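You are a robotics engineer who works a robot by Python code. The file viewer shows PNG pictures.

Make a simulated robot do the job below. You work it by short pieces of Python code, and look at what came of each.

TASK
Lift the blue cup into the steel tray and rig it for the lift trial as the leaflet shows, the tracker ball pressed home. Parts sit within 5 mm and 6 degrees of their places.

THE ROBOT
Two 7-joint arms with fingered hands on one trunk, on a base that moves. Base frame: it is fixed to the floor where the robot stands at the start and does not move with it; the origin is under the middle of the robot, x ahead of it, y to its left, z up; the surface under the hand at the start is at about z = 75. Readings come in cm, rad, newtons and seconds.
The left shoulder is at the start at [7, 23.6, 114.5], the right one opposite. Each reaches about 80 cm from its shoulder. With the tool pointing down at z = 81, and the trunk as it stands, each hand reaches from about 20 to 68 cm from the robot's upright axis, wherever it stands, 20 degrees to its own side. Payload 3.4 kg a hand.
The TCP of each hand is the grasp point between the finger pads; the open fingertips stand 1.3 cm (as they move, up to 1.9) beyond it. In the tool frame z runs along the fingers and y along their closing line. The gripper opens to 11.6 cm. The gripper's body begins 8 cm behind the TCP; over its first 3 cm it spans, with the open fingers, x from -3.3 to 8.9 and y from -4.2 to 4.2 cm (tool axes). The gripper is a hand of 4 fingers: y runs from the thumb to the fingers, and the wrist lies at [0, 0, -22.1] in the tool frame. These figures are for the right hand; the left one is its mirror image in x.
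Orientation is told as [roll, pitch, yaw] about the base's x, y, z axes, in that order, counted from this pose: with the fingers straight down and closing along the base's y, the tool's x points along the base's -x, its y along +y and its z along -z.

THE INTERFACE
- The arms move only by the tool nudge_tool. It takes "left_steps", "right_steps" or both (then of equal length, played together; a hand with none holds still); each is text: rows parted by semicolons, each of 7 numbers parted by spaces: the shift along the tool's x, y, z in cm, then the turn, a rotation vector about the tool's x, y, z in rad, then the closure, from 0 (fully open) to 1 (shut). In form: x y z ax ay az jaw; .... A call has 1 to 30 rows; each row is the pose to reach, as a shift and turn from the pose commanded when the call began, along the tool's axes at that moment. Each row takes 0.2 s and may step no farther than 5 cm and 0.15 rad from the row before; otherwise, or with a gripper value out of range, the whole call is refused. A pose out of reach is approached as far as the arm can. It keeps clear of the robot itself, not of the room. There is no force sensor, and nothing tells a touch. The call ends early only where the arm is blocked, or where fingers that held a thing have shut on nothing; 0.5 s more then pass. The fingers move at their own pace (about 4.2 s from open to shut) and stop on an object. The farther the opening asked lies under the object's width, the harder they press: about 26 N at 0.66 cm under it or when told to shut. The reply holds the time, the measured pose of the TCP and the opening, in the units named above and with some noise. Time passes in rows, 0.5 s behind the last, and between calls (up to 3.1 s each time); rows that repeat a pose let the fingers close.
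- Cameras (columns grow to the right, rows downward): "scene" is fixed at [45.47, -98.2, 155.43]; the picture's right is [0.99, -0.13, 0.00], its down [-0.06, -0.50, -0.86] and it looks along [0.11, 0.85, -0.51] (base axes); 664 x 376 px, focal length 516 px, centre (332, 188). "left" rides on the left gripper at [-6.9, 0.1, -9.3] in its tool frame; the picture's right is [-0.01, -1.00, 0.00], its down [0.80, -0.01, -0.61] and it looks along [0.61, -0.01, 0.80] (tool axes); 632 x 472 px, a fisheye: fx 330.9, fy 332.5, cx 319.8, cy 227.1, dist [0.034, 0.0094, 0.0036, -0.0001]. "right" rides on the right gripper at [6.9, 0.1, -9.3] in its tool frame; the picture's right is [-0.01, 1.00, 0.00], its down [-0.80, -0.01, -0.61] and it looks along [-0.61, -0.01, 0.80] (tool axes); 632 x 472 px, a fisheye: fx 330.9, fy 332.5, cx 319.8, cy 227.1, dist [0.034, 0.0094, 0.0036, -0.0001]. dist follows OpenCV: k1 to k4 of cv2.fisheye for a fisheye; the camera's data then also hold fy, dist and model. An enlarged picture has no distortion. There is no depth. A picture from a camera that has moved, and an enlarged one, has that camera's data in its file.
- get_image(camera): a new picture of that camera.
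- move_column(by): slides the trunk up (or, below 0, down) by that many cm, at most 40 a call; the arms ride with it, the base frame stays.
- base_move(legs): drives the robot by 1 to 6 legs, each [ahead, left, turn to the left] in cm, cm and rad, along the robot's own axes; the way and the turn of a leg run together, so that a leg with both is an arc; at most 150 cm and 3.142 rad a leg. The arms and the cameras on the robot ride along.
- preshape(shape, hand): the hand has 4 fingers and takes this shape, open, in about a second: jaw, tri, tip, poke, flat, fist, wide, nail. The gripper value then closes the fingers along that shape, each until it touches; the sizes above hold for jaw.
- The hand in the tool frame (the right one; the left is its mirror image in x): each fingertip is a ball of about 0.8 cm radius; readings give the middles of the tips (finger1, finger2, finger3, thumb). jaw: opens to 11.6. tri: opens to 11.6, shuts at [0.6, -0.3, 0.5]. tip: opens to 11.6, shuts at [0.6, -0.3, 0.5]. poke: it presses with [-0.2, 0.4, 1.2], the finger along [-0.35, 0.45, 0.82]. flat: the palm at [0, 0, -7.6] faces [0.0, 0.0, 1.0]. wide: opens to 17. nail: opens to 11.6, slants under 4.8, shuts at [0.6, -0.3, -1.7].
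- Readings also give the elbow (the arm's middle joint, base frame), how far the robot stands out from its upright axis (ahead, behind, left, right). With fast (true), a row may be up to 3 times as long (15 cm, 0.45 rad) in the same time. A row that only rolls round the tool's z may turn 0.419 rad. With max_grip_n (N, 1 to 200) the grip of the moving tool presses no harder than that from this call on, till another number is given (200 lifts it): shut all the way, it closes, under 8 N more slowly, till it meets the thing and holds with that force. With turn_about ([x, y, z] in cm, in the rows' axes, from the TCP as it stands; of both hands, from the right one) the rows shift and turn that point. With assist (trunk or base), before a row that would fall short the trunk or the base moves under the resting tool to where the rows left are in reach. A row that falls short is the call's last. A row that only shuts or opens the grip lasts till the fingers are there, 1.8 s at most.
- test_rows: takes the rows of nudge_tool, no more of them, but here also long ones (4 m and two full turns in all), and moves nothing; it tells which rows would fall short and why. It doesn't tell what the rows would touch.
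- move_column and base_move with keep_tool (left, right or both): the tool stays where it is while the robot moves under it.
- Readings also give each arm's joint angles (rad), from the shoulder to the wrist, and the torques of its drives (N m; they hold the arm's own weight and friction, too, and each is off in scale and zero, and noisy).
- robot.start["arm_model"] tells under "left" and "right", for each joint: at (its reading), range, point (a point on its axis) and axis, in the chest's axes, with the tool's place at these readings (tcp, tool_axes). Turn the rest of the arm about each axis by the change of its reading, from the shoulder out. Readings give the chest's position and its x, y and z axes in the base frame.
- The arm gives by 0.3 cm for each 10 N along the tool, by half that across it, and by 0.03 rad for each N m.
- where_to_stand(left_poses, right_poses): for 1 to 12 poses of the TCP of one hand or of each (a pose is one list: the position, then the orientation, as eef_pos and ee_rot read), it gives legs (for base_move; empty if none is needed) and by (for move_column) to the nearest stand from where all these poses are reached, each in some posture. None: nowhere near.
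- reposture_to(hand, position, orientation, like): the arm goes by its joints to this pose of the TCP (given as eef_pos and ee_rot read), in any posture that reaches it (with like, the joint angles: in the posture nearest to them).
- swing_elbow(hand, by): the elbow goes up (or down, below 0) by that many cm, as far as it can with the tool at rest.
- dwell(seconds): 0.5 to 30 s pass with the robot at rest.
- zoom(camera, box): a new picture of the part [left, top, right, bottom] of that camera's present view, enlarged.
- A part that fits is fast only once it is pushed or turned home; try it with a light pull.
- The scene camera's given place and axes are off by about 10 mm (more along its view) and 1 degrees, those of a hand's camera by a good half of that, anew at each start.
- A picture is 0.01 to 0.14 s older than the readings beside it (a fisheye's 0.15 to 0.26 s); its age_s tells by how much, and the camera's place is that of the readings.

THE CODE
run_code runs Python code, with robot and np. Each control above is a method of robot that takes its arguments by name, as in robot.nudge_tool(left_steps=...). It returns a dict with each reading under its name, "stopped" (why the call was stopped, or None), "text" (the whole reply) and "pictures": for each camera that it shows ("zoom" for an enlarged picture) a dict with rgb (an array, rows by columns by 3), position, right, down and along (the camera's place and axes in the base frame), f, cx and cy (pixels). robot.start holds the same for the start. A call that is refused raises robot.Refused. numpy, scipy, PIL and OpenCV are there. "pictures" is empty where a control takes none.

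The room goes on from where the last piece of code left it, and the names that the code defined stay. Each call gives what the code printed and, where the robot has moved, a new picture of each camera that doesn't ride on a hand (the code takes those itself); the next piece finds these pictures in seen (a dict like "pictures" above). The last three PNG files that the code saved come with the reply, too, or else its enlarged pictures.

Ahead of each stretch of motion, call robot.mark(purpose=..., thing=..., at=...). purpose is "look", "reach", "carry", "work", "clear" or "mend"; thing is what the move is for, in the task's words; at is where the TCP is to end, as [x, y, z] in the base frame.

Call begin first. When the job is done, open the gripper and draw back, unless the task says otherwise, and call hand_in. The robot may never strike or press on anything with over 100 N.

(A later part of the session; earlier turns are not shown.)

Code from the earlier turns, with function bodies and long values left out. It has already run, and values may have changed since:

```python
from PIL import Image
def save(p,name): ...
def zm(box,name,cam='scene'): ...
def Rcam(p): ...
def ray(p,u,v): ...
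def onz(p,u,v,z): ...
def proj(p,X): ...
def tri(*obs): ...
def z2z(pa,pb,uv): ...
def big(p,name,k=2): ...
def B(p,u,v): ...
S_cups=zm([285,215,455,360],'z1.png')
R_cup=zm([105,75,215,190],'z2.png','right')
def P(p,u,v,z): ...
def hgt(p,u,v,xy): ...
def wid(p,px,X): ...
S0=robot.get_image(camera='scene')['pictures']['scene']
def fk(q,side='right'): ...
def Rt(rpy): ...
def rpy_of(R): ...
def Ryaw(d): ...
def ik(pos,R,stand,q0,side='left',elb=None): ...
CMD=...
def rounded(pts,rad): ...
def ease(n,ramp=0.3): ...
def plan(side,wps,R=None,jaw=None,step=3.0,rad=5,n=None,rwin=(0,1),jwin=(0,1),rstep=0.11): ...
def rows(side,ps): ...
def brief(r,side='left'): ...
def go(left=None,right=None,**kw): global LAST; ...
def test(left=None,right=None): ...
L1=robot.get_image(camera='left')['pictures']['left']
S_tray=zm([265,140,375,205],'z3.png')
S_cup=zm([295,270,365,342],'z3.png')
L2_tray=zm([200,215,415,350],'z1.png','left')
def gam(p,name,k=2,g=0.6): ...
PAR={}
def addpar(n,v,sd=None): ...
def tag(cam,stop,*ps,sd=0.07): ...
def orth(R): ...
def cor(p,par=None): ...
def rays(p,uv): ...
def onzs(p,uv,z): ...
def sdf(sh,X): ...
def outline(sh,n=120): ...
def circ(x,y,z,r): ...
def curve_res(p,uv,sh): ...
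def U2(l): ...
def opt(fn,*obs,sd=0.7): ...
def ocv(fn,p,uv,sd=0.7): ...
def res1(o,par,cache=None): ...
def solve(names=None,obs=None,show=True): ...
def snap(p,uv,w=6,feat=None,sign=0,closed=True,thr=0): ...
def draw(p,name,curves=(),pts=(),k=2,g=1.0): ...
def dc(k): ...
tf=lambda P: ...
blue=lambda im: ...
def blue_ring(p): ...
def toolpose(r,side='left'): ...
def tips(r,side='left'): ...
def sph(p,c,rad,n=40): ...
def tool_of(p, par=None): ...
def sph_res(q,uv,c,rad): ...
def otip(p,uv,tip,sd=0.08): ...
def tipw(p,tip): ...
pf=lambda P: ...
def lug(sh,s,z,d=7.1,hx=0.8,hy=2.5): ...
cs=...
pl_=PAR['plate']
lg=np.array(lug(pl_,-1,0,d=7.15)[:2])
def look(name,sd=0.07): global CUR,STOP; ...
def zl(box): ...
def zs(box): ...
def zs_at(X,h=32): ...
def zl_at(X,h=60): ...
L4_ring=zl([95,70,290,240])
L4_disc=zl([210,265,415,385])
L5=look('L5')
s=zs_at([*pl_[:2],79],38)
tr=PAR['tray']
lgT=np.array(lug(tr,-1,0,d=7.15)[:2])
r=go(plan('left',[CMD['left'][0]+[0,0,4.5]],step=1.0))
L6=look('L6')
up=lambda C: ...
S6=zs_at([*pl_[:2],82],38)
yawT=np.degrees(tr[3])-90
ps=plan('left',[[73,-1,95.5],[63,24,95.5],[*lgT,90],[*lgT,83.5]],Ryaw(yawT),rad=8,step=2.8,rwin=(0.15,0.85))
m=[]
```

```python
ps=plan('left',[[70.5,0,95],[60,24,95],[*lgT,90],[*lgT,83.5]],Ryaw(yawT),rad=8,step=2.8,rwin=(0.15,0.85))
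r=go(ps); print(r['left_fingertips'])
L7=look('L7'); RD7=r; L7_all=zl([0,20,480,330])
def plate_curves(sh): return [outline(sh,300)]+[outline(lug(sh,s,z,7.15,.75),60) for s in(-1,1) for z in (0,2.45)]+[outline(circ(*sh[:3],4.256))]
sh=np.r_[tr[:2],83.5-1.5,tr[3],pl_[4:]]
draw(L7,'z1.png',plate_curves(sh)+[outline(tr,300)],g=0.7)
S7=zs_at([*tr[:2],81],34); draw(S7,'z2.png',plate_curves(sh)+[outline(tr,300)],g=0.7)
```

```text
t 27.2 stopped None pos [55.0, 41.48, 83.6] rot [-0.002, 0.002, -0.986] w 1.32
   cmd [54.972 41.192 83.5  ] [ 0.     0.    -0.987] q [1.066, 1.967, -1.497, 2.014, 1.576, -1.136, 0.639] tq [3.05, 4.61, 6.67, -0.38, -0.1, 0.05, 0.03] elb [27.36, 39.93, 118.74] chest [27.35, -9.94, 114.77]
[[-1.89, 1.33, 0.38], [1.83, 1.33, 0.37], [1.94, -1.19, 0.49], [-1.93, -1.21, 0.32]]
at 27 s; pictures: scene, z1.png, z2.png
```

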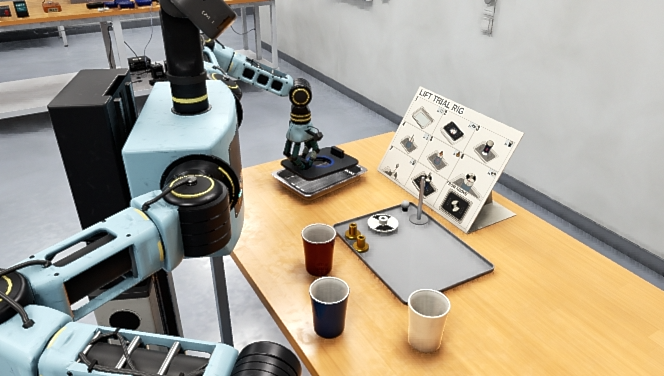

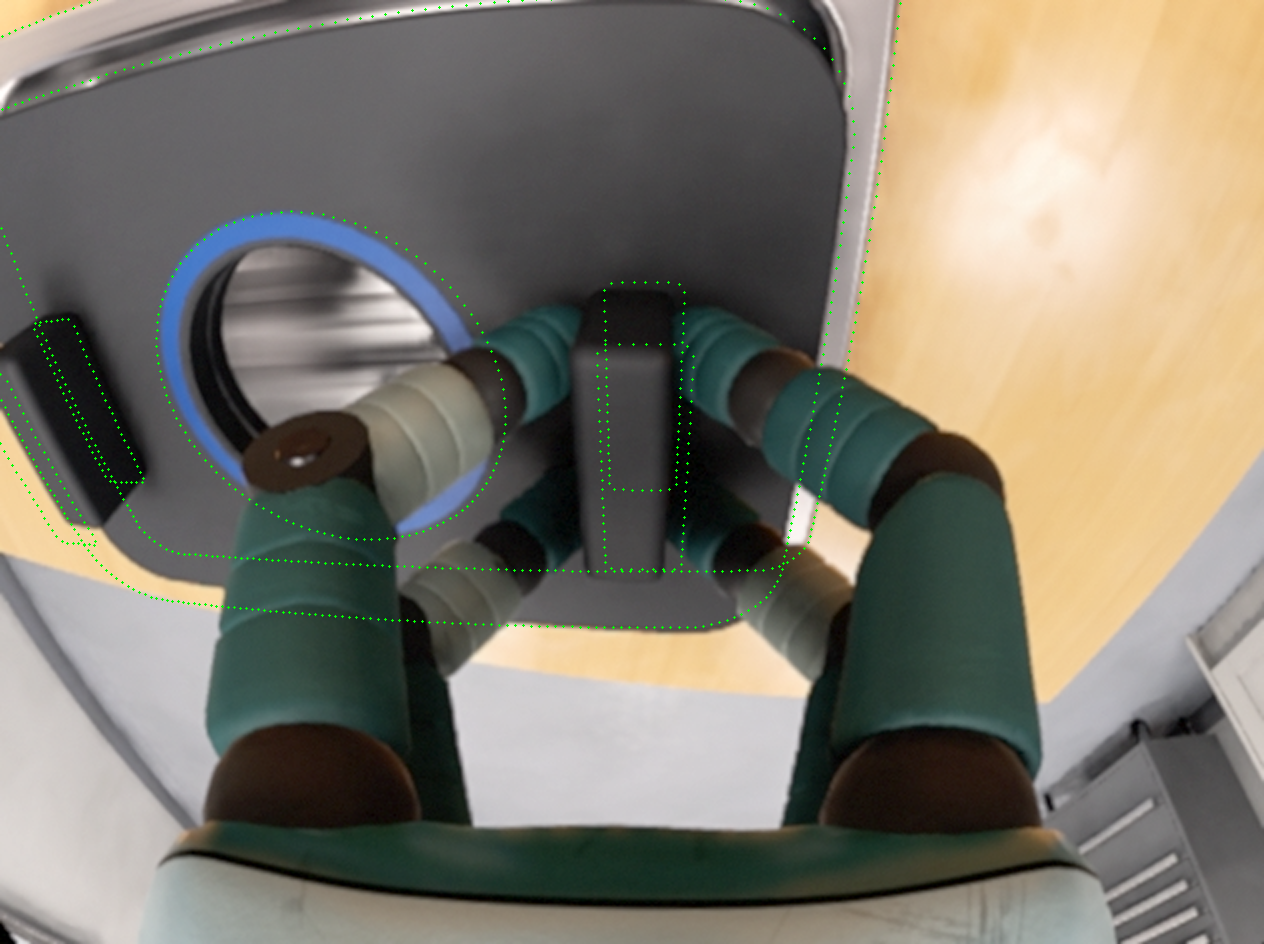

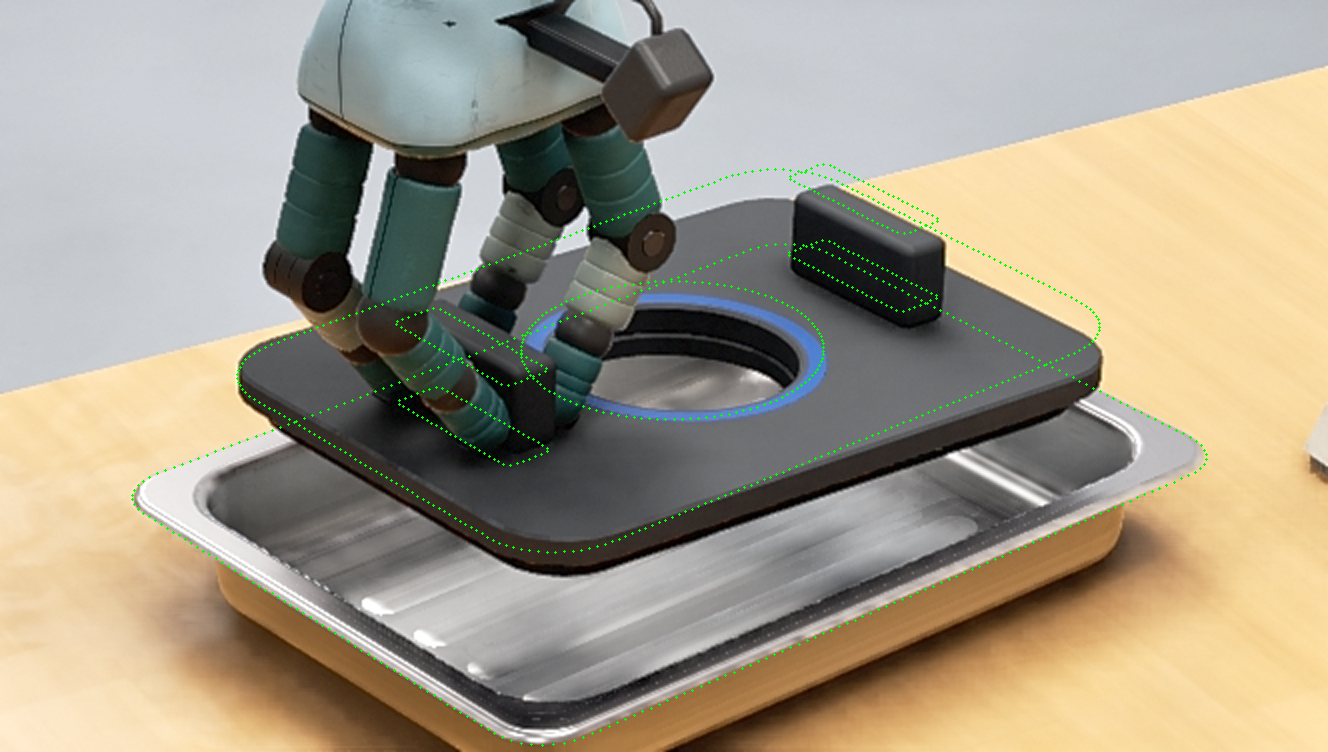

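```python
L7_r=zl([330,0,480,290]); L7_t=zl([0,0,200,80])
for p,w in ((L7_r,9),(L7_t,9)):
    C=outline(PAR['tray'],400); q=cor(p); C=C[((C-q['position'])@q['along'])>3]
    uv=proj(q,C); pts=snap(p,uv,w,lambda im:im[...,0]-im[...,2],0,thr=6); 
    X=onzs(q,pts,tr[2]); print(len(pts),np.round(np.percentile(sdf(tr,X),[10,50,90]),2))
    draw(p,'z1.png' if p is L7_r else 'z2.png',[C],[pts],k=1)
t5,R5=tool_of(L5); t7,R7=tool_of(L7); c=t7+R7@R5.T@(pl_[:3]-t5); print(t5,t7,'plate centre if level',c,'tray',tr[:3],'yaw',pl_[3]+rpy_of(R7)[2]-rpy_of(R5)[2],tr[3])
q=cor(L2_tray); X=onzs(q,U2([600,447, 1117,500,1150,740, 700,884, 230,715]),78.05); print('inner',sdf(tr,X))
for a_,b_ in (((345,505),(997,647)),((400,540),(984,587)),((458,575),(971,524)),((850,360),(407,677)),((905,391),(378,618))): print(tri(B(cor(S_tray),*a_),B(cor(L2_tray),*b_)))
print('table',tri((cor(S0),186.5,184),(cor(L1),421,276),(cor(L7),522,351)))
```

```text
59 [-0.06 -0.04 -0.01]
62 [-0.05 -0.04 -0.02]
[73.935 -1.617 78.319] [55.073 41.44  83.612] plate centre if level [61.08  45.391 82.175] tray [60.938 45.133 77.975] yaw 0.5898934757741685 0.583725321522806
inner [-1.092 -1.054 -1.059 -1.326 -1.283]
(array([52.111, 43.587, 75.202]), [0.01, 0.01])
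(array([53.445, 41.597, 75.158]), [0.0, 0.0])
(array([54.813, 39.53 , 75.194]), [0.03, 0.03])
(array([66.98 , 50.886, 74.767]), [0.02, 0.02])
(array([68.293, 48.87 , 74.735]), [0.06, 0.06])
table (array([18.77 , 49.064, 74.622]), [0.38, 0.33, 0.26])
at 27 s; pictures: z1.png, z2.png
```

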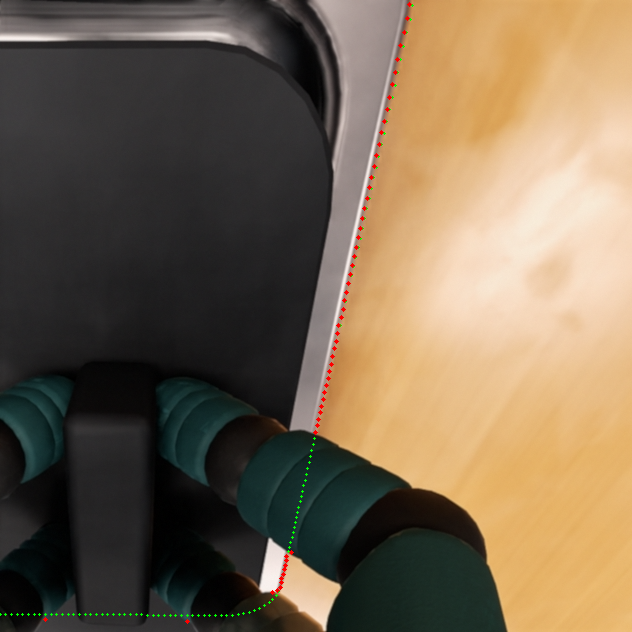

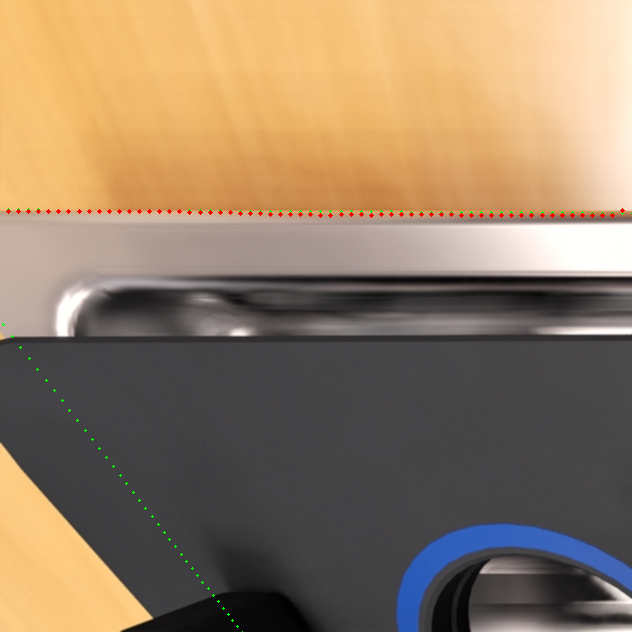

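```python
xy=CMD['left'][0][:2]+[-0.13,-0.22]
r=go(plan('left',[[*xy,82],[*xy,78.2]],Ryaw(yawT-0.33),step=0.9,rad=1,rwin=(0,0.4)))
L8=look('L8'); RD8=r
sh=np.r_[tr[:2],76.75,tr[3],pl_[4:]]
draw(L8,'z1.png',plate_curves(sh)+[outline(tr,300)],g=0.7)
S8=zs_at([*tr[:2],79],34); draw(S8,'z2.png',plate_curves(sh)+[outline(tr,300)],g=0.7)
```

```text
t 29.2 stopped None pos [54.91, 41.14, 78.31] rot [0.001, 0.005, -0.996] w 1.3
   cmd [54.842 40.972 78.2  ] [ 0.     0.    -0.993] q [1.0, 1.876, -1.599, 1.955, 1.504, -0.979, 0.675] tq [2.98, 4.9, 5.26, -0.36, -0.06, 0.18, -0.03] elb [29.64, 40.47, 117.84] chest [27.33, -9.96, 114.78]
at 29 s; pictures: scene, z1.png, z2.png
```

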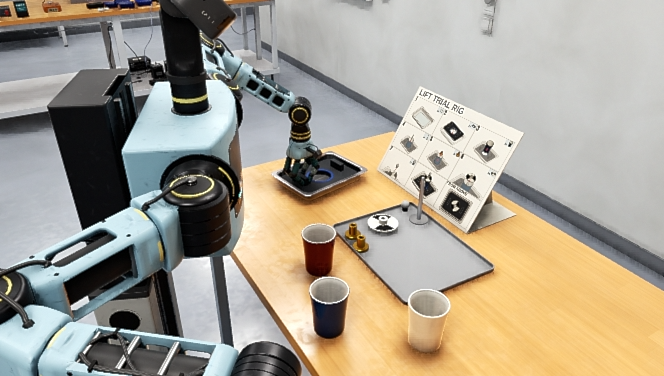

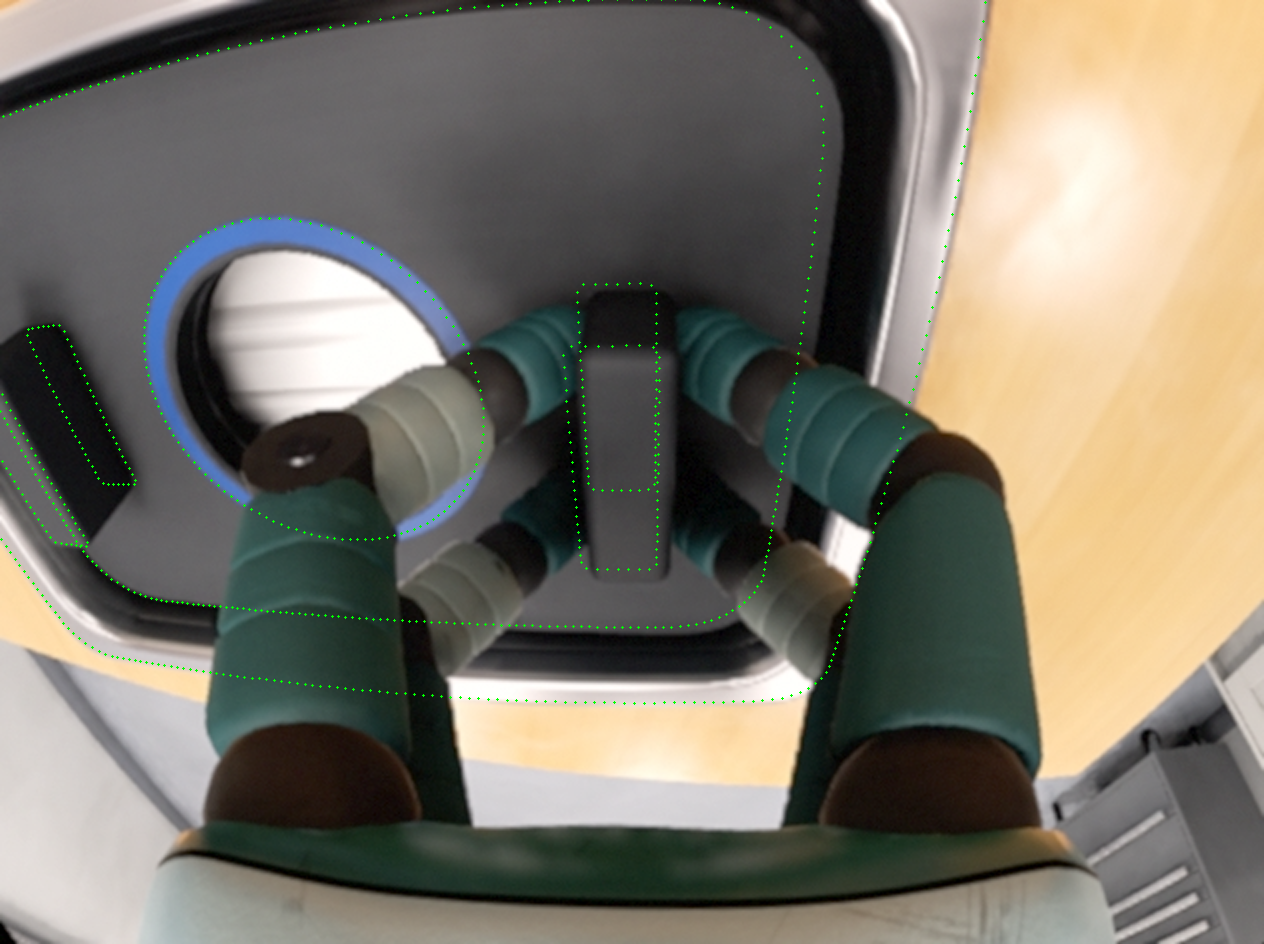

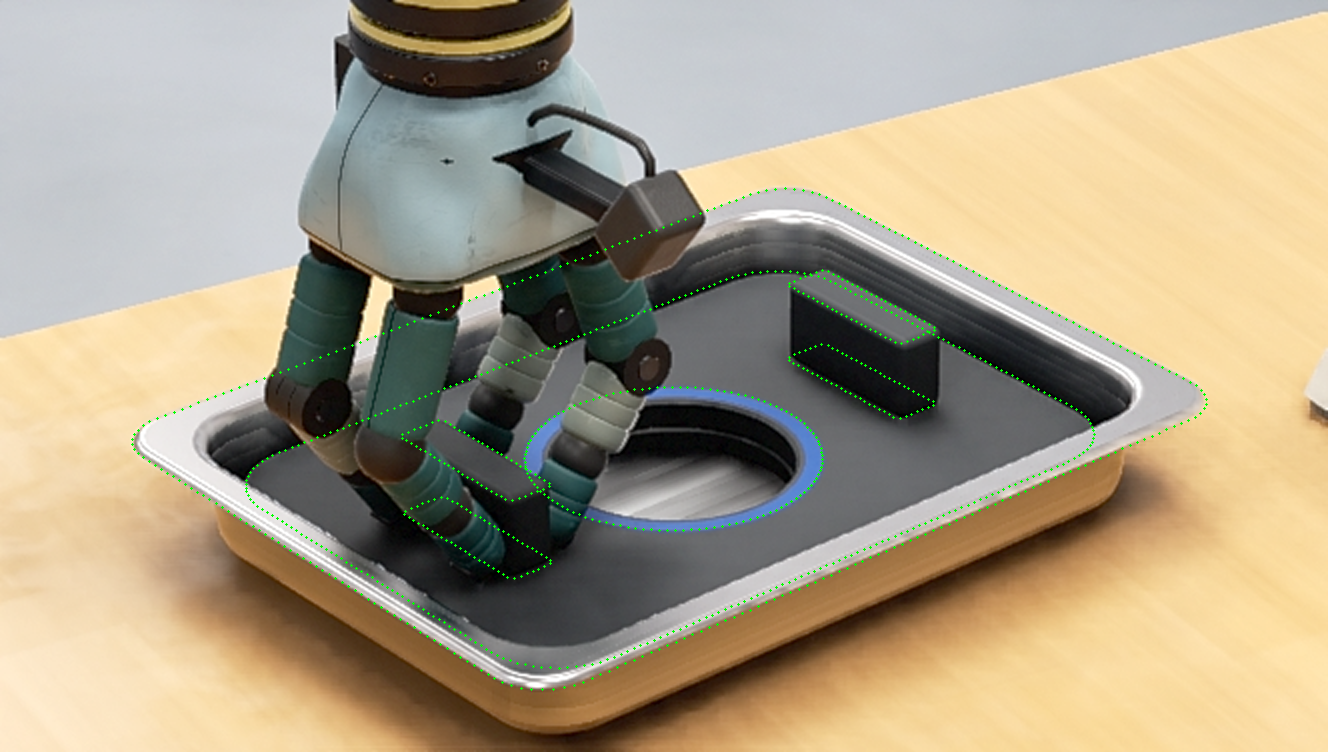

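```python
L8_r=zl([370,0,510,200]); L8_t=zl([0,0,220,80]); L8_b=zl([215,290,420,370]); L8_ring=zl([60,95,260,280]); L8_f=zl([0,240,115,350])
def edgepts(p,sh,w,feat=None,sign=0,thr=4,n=400,mask=None):
    C=outline(sh,n); q=cor(p); uv=proj(q,C); ok=((C-q['position'])@q['along'])>2
    return snap(p,uv[ok],w,feat,sign,thr=thr)
ims=[]
for p in (L8_r,L8_t,L8_b,L8_f):
    a_=edgepts(p,tr,14,lambda im:im[...,0]-im[...,2],0,5); shp=sh-[0,0,0.02,0,0,0,0]
    b_=edgepts(p,shp,26,lambda im:np.minimum(im.mean(2),75),0,2)
    q=cor(p)
    for nm,pts,s_ in(('tray',a_,tr),('plate',b_,shp)):
        if len(pts): print(nm,len(pts),np.round(np.percentile(sdf(s_,onzs(q,pts,s_[2])),[25,50,75]),2),end=' | ')
    print()
    ims.append(draw(p,None,[],[x for x in (a_,b_) if len(x)],k=1,g=0.7))
Image.fromarray(np.vstack([np.hstack(ims[:2]),np.hstack(ims[2:])])).save('z1.png')
t8,R8=tool_of(L8); print(t8,t8+R8@R5.T@(pl_[:3]-t5))
```

```text
tray 33 [0.12 0.13 0.13] | plate 50 [0.11 0.32 0.36] | 
plate 81 [-0.07 -0.04 -0.02] | 
tray 48 [0.23 0.23 0.24] | plate 80 [-0.03  0.32  0.37] | 
tray 56 [0.14 0.22 0.22] | plate 63 [-0.24 -0.05 -0.03] | 
[54.671 41.133 78.384] [60.717 45.037 76.981]
at 29 s; pictures: z1.png
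```

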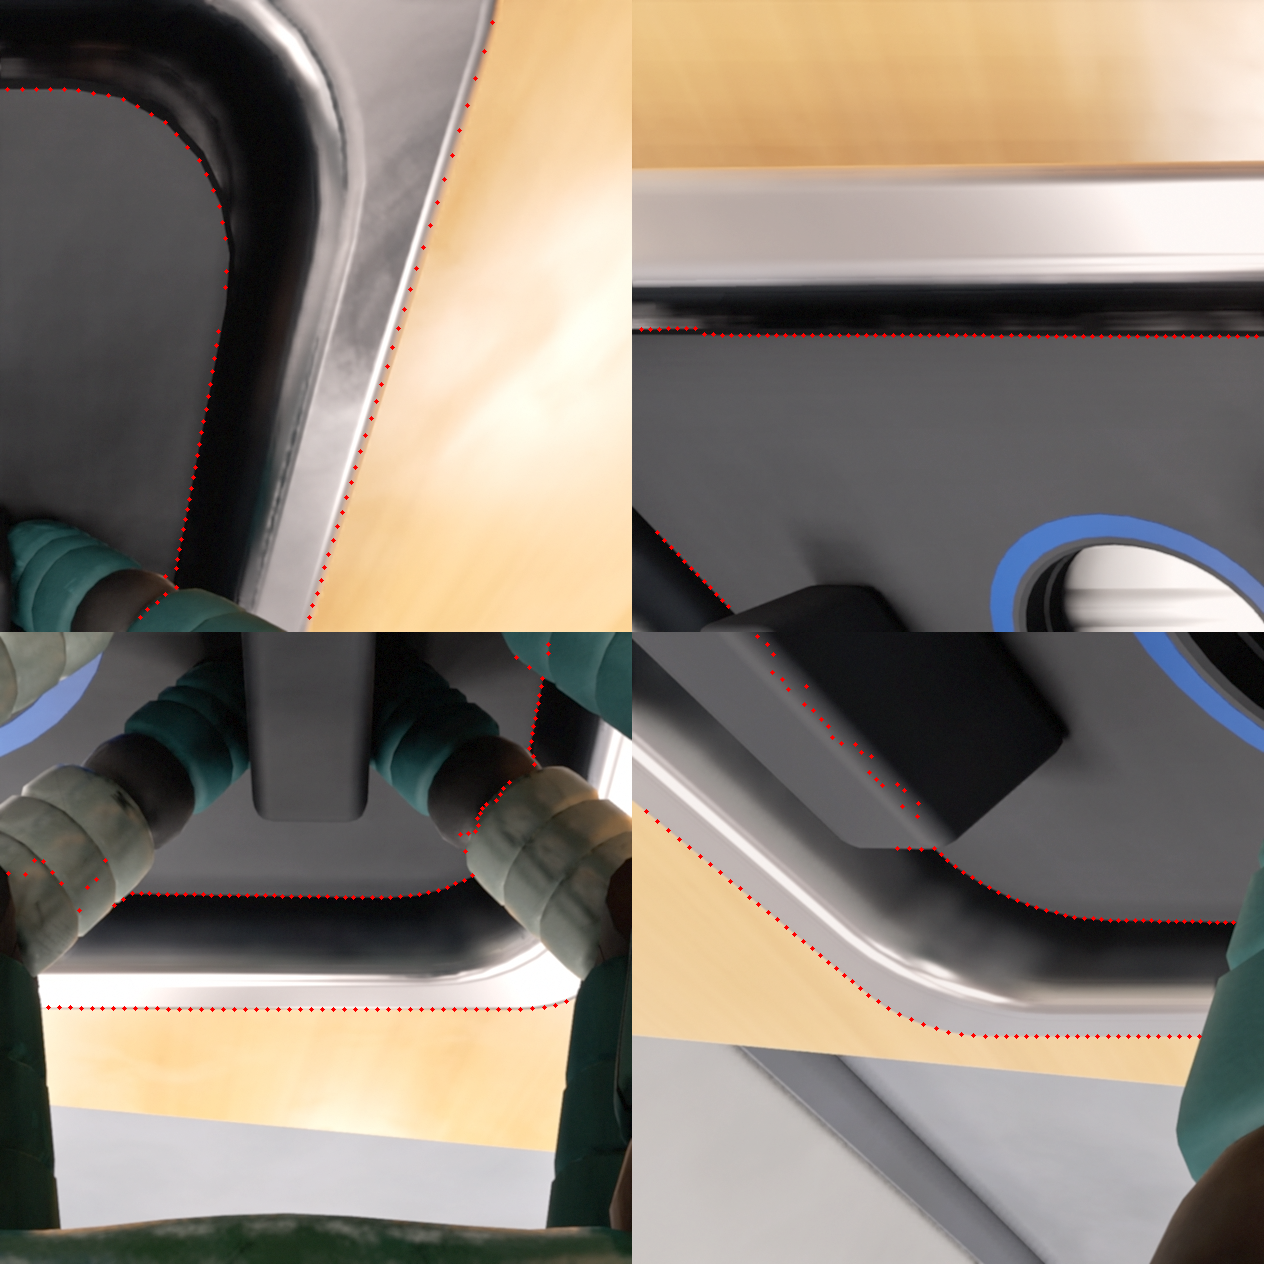

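```python
X,_=tri(B(cor(S_cups),453,388),B(cor(R_cup),612,760)); print(X,_)
addpar('cup',[*X,4.05]); cf=lambda P:circ(*P['cup'])
ocv(cf,R_cup,U2([227,640, 262,520, 350,440, 480,406, 620,428, 760,495, 880,600, 965,740, 998,880, 965,1000, 870,1082, 740,1111, 600,1089, 262,790]),sd=1.5)
ocv(cf,S_cups,U2([349,390,558,388,453,320,453,459,380,339,527,338,380,440,527,438]),sd=1.0)
ocv(lambda P:circ(*P['plate'][:3],P['ringr'][0]),L4_ring,edgepts(L4_ring,circ(*pl_[:3],4.256),8,blue,-1,8,n=60),sd=0.8)
solve(show=['m_left','m_scene','cup','plate','s_L4'])
cu=PAR['cup']
draw(S_cup,'z1.png',[outline(circ(*cu)),outline(circ(*cu[:2],75.1,3.0)),outline(circ(*cu[:2],76.6,3.3)),outline(circ(*cu[:2],82.5,3.7))])
big(L4_disc,'z2.png')
```

```text
[ 55.476 -18.57   85.474] [0.13, 0.13]
cost 36.5 n 573
m_scene [-0.4663 -0.3288  0.6888  0.0072  0.0093 -0.001 ] +- [0.239 0.177 0.286 0.001 0.002 0.002]
m_left [ 0.2613 -0.0175 -0.7928  0.0022 -0.0063  0.0041] +- [0.047 0.03  0.045 0.002 0.002 0.002]
plate [81.0108 -0.3751 76.9471  0.183  10.7489  7.5413  2.351 ] +- [0.057 0.058 0.078 0.003 0.039 0.024 0.097]
s_L4 [-0.0098 -0.0175  0.0443  0.0001 -0.0001 -0.0001] +- [0.047 0.051 0.048 0.002 0.002 0.002]
cup [ 55.626  -18.5104  85.5684   4.058 ] +- [0.07  0.091 0.085 0.017]
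at 29 s; pictures: z1.png, z2.png
```

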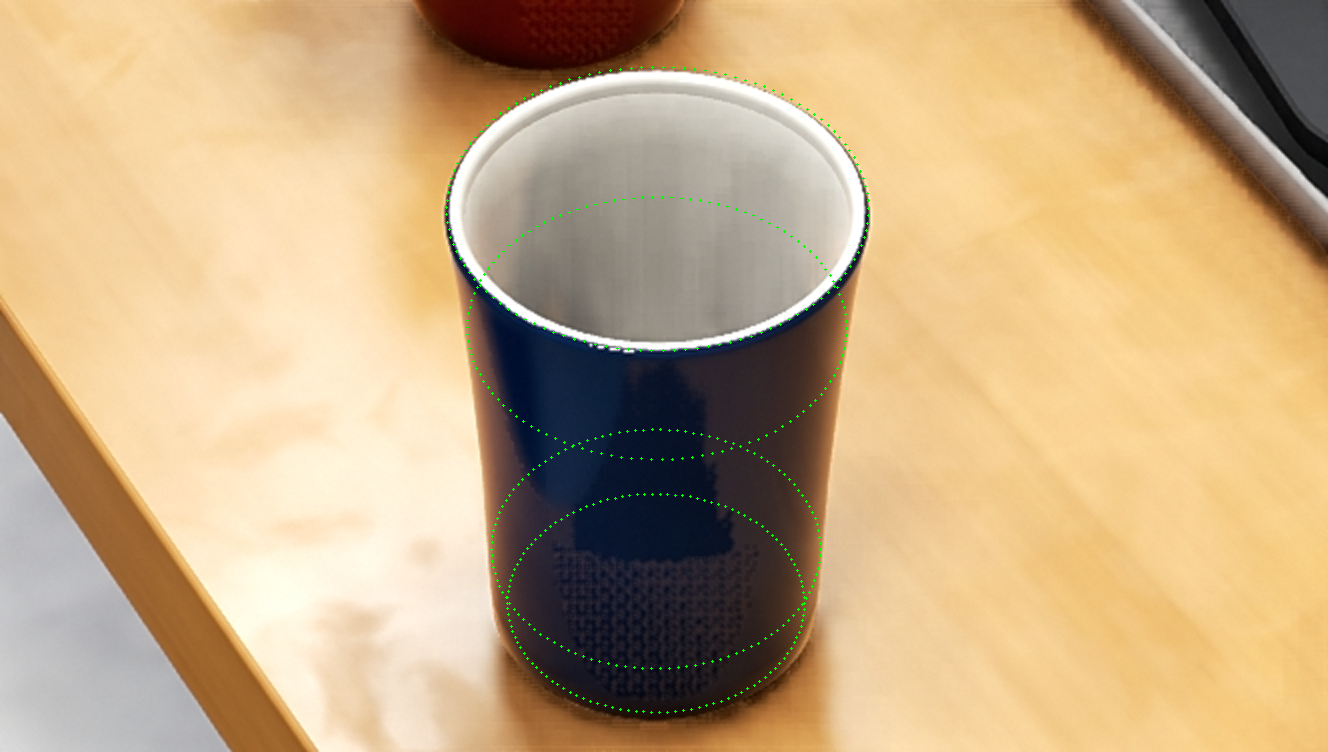

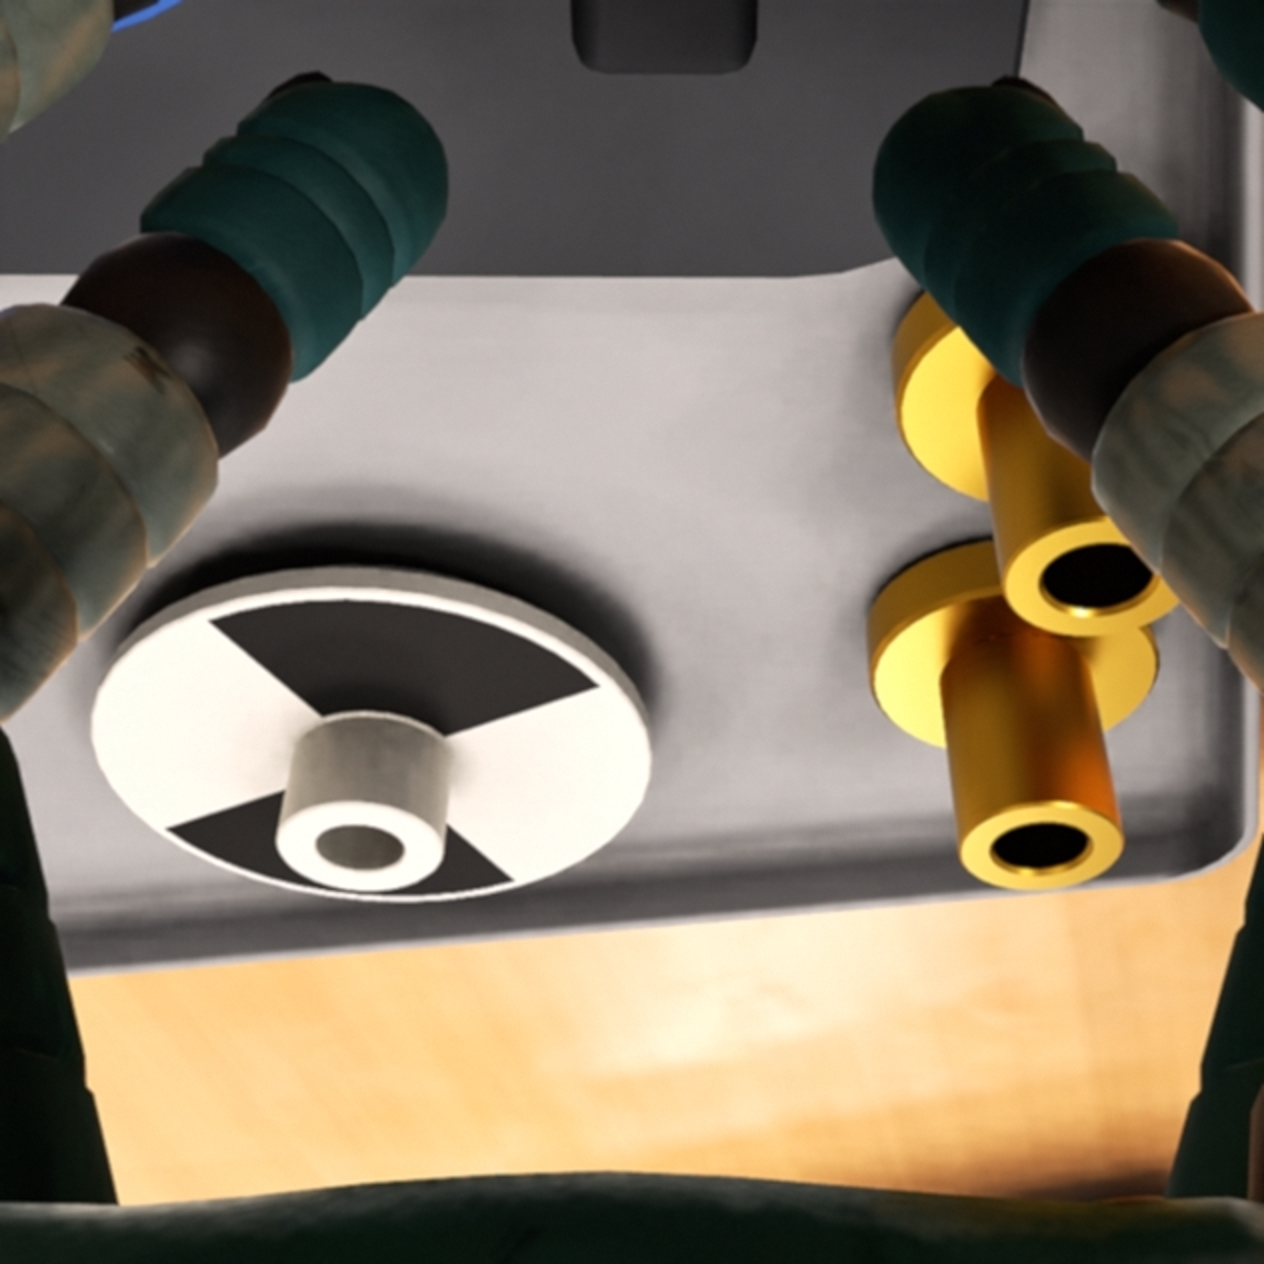

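```python
def hold(j,n=1): return [(CMD['left'][0].copy(),CMD['left'][1].copy(),j)]*n
def release_then(j,wps,R=None,jaw=None,**kw):
    old=CMD['left'][2]; CMD['left'][2]=j; ps=hold(j)+plan('left',wps,R,jaw,**kw); CMD['left'][2]=old; return ps
robot.mark(purpose='clear',thing='black plate',at=[56,34,89])
r=go(release_then(0.74,[[*xy,86],[56,34,89]],Ryaw(-75),jaw=0.55,step=2.5,rad=4,rwin=(0.35,1),jwin=(0.45,1)))
L9=look('L9'); RD9=r
draw(L9,'z1.png',plate_curves(sh)+[outline(tr,300)],g=0.7)
S9=zs_at([*tr[:2],77],32); draw(S9,'z2.png',plate_curves(sh)+[outline(tr,300)],g=0.7)
```

```text
t 32.2 stopped None pos [55.98, 33.99, 89.11] rot [-0.003, 0.002, -1.307] w 5.09
   cmd [56. 34. 89.] [ 0.     0.    -1.309] q [1.138, 1.983, -1.354, 2.258, 1.585, -1.325, 0.557] tq [3.61, 3.87, 5.91, -0.2, -0.06, -0.14, -0.01] elb [27.28, 39.74, 118.92] chest [27.29, -10.06, 114.56]
at 32 s; pictures: scene, z1.png, z2.png
```

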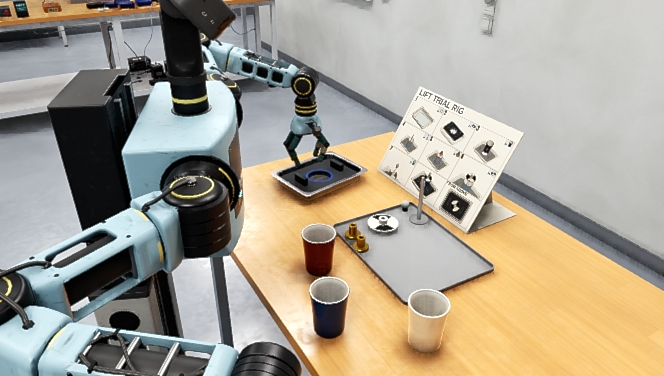

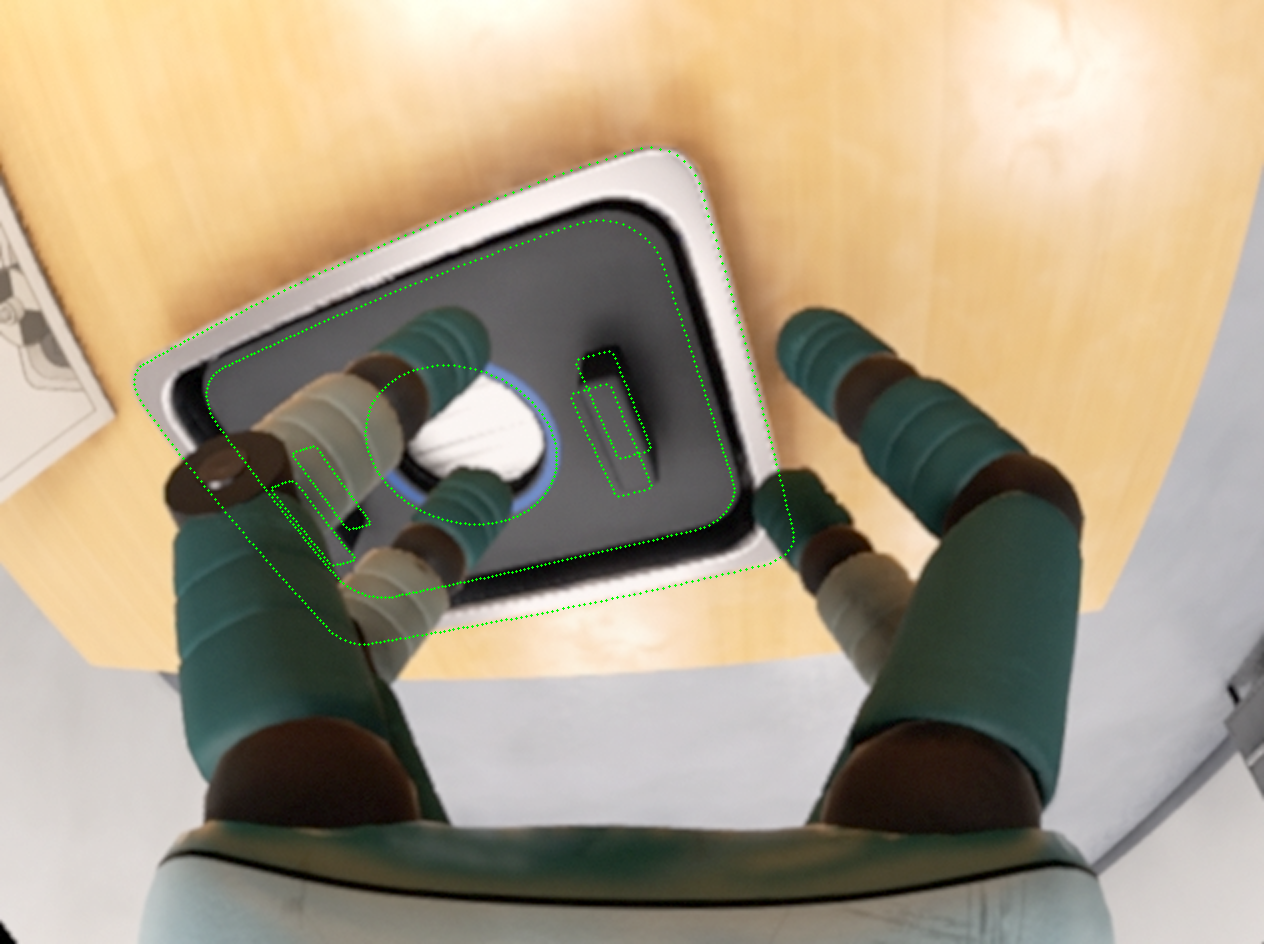

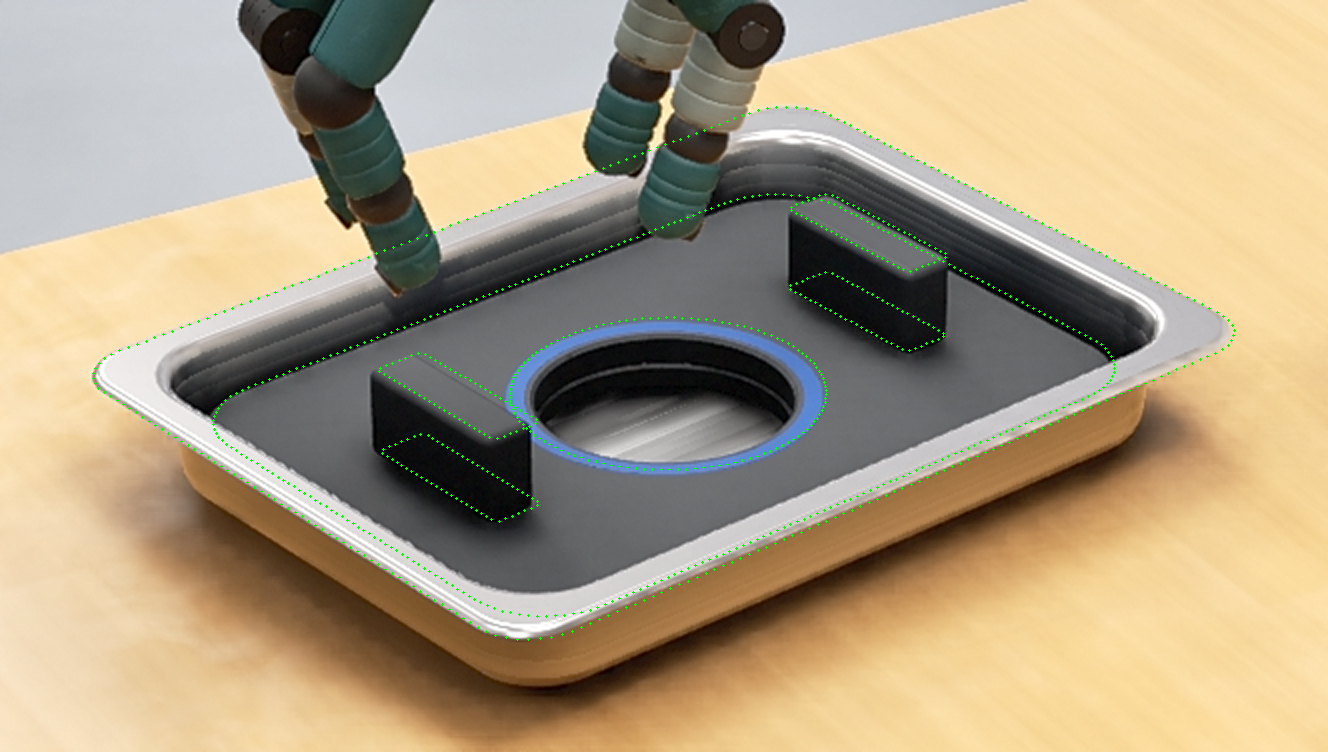

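```python
L9_all=zl([55,60,410,335]); L9_ring=zl([170,150,345,275])
ps=plan('left',[[67,11,95],[*cu[:2],94],[*cu[:2],89.5]],Ryaw(-165),jaw=0.12,step=3.8,rad=14,jwin=(0,0.7))
test(ps)
robot.mark(purpose='reach',thing='blue cup',at=[float(cu[0]),float(cu[1]),84.0])
r=go(ps); print(r['left_fingertips'])
L10=look('L10'); RD10=r
draw(L10,'z1.png',[outline(circ(*cu))]+[sph(L10,c,0.8) for c in tips(r)])
S10=zs_at([*cu[:2],86],38); draw(S10,'z2.png',[outline(circ(*cu))]+[sph(S10,c,0.8) for c in tips(r)])
L10_cup=zl_at(cu[:3],105); draw(L10_cup,'z3.png',[outline(circ(*cu))])
```

```text
every row is in reach
left fingertips at the last pose, as now bent (base frame): [[54.6, -22.2, 89.1], [58.2, -21.1, 89.1], [56.5, -14.6, 89.1], [52.8, -15.6, 89.1]]
t 37.3 stopped None pos [55.74, -18.41, 89.5] rot [0.0, -0.002, -2.879] w 10.36
   cmd [ 55.626 -18.51   89.5  ] [ 0.    0.   -2.88] q [1.372, 0.031, -1.529, 1.887, 1.395, -1.663, 0.536] tq [12.99, -0.35, 6.5, 1.72, 0.04, -0.12, 0.0] elb [61.06, 11.67, 109.45] chest [27.23, -10.17, 114.8]
[[-1.98, 5.89, 0.5], [1.96, 5.91, 0.46], [1.95, -5.85, 0.48], [-1.9, -5.87, 0.48]]
at 37 s; pictures: scene, z1.png, z2.png, z3.png
```

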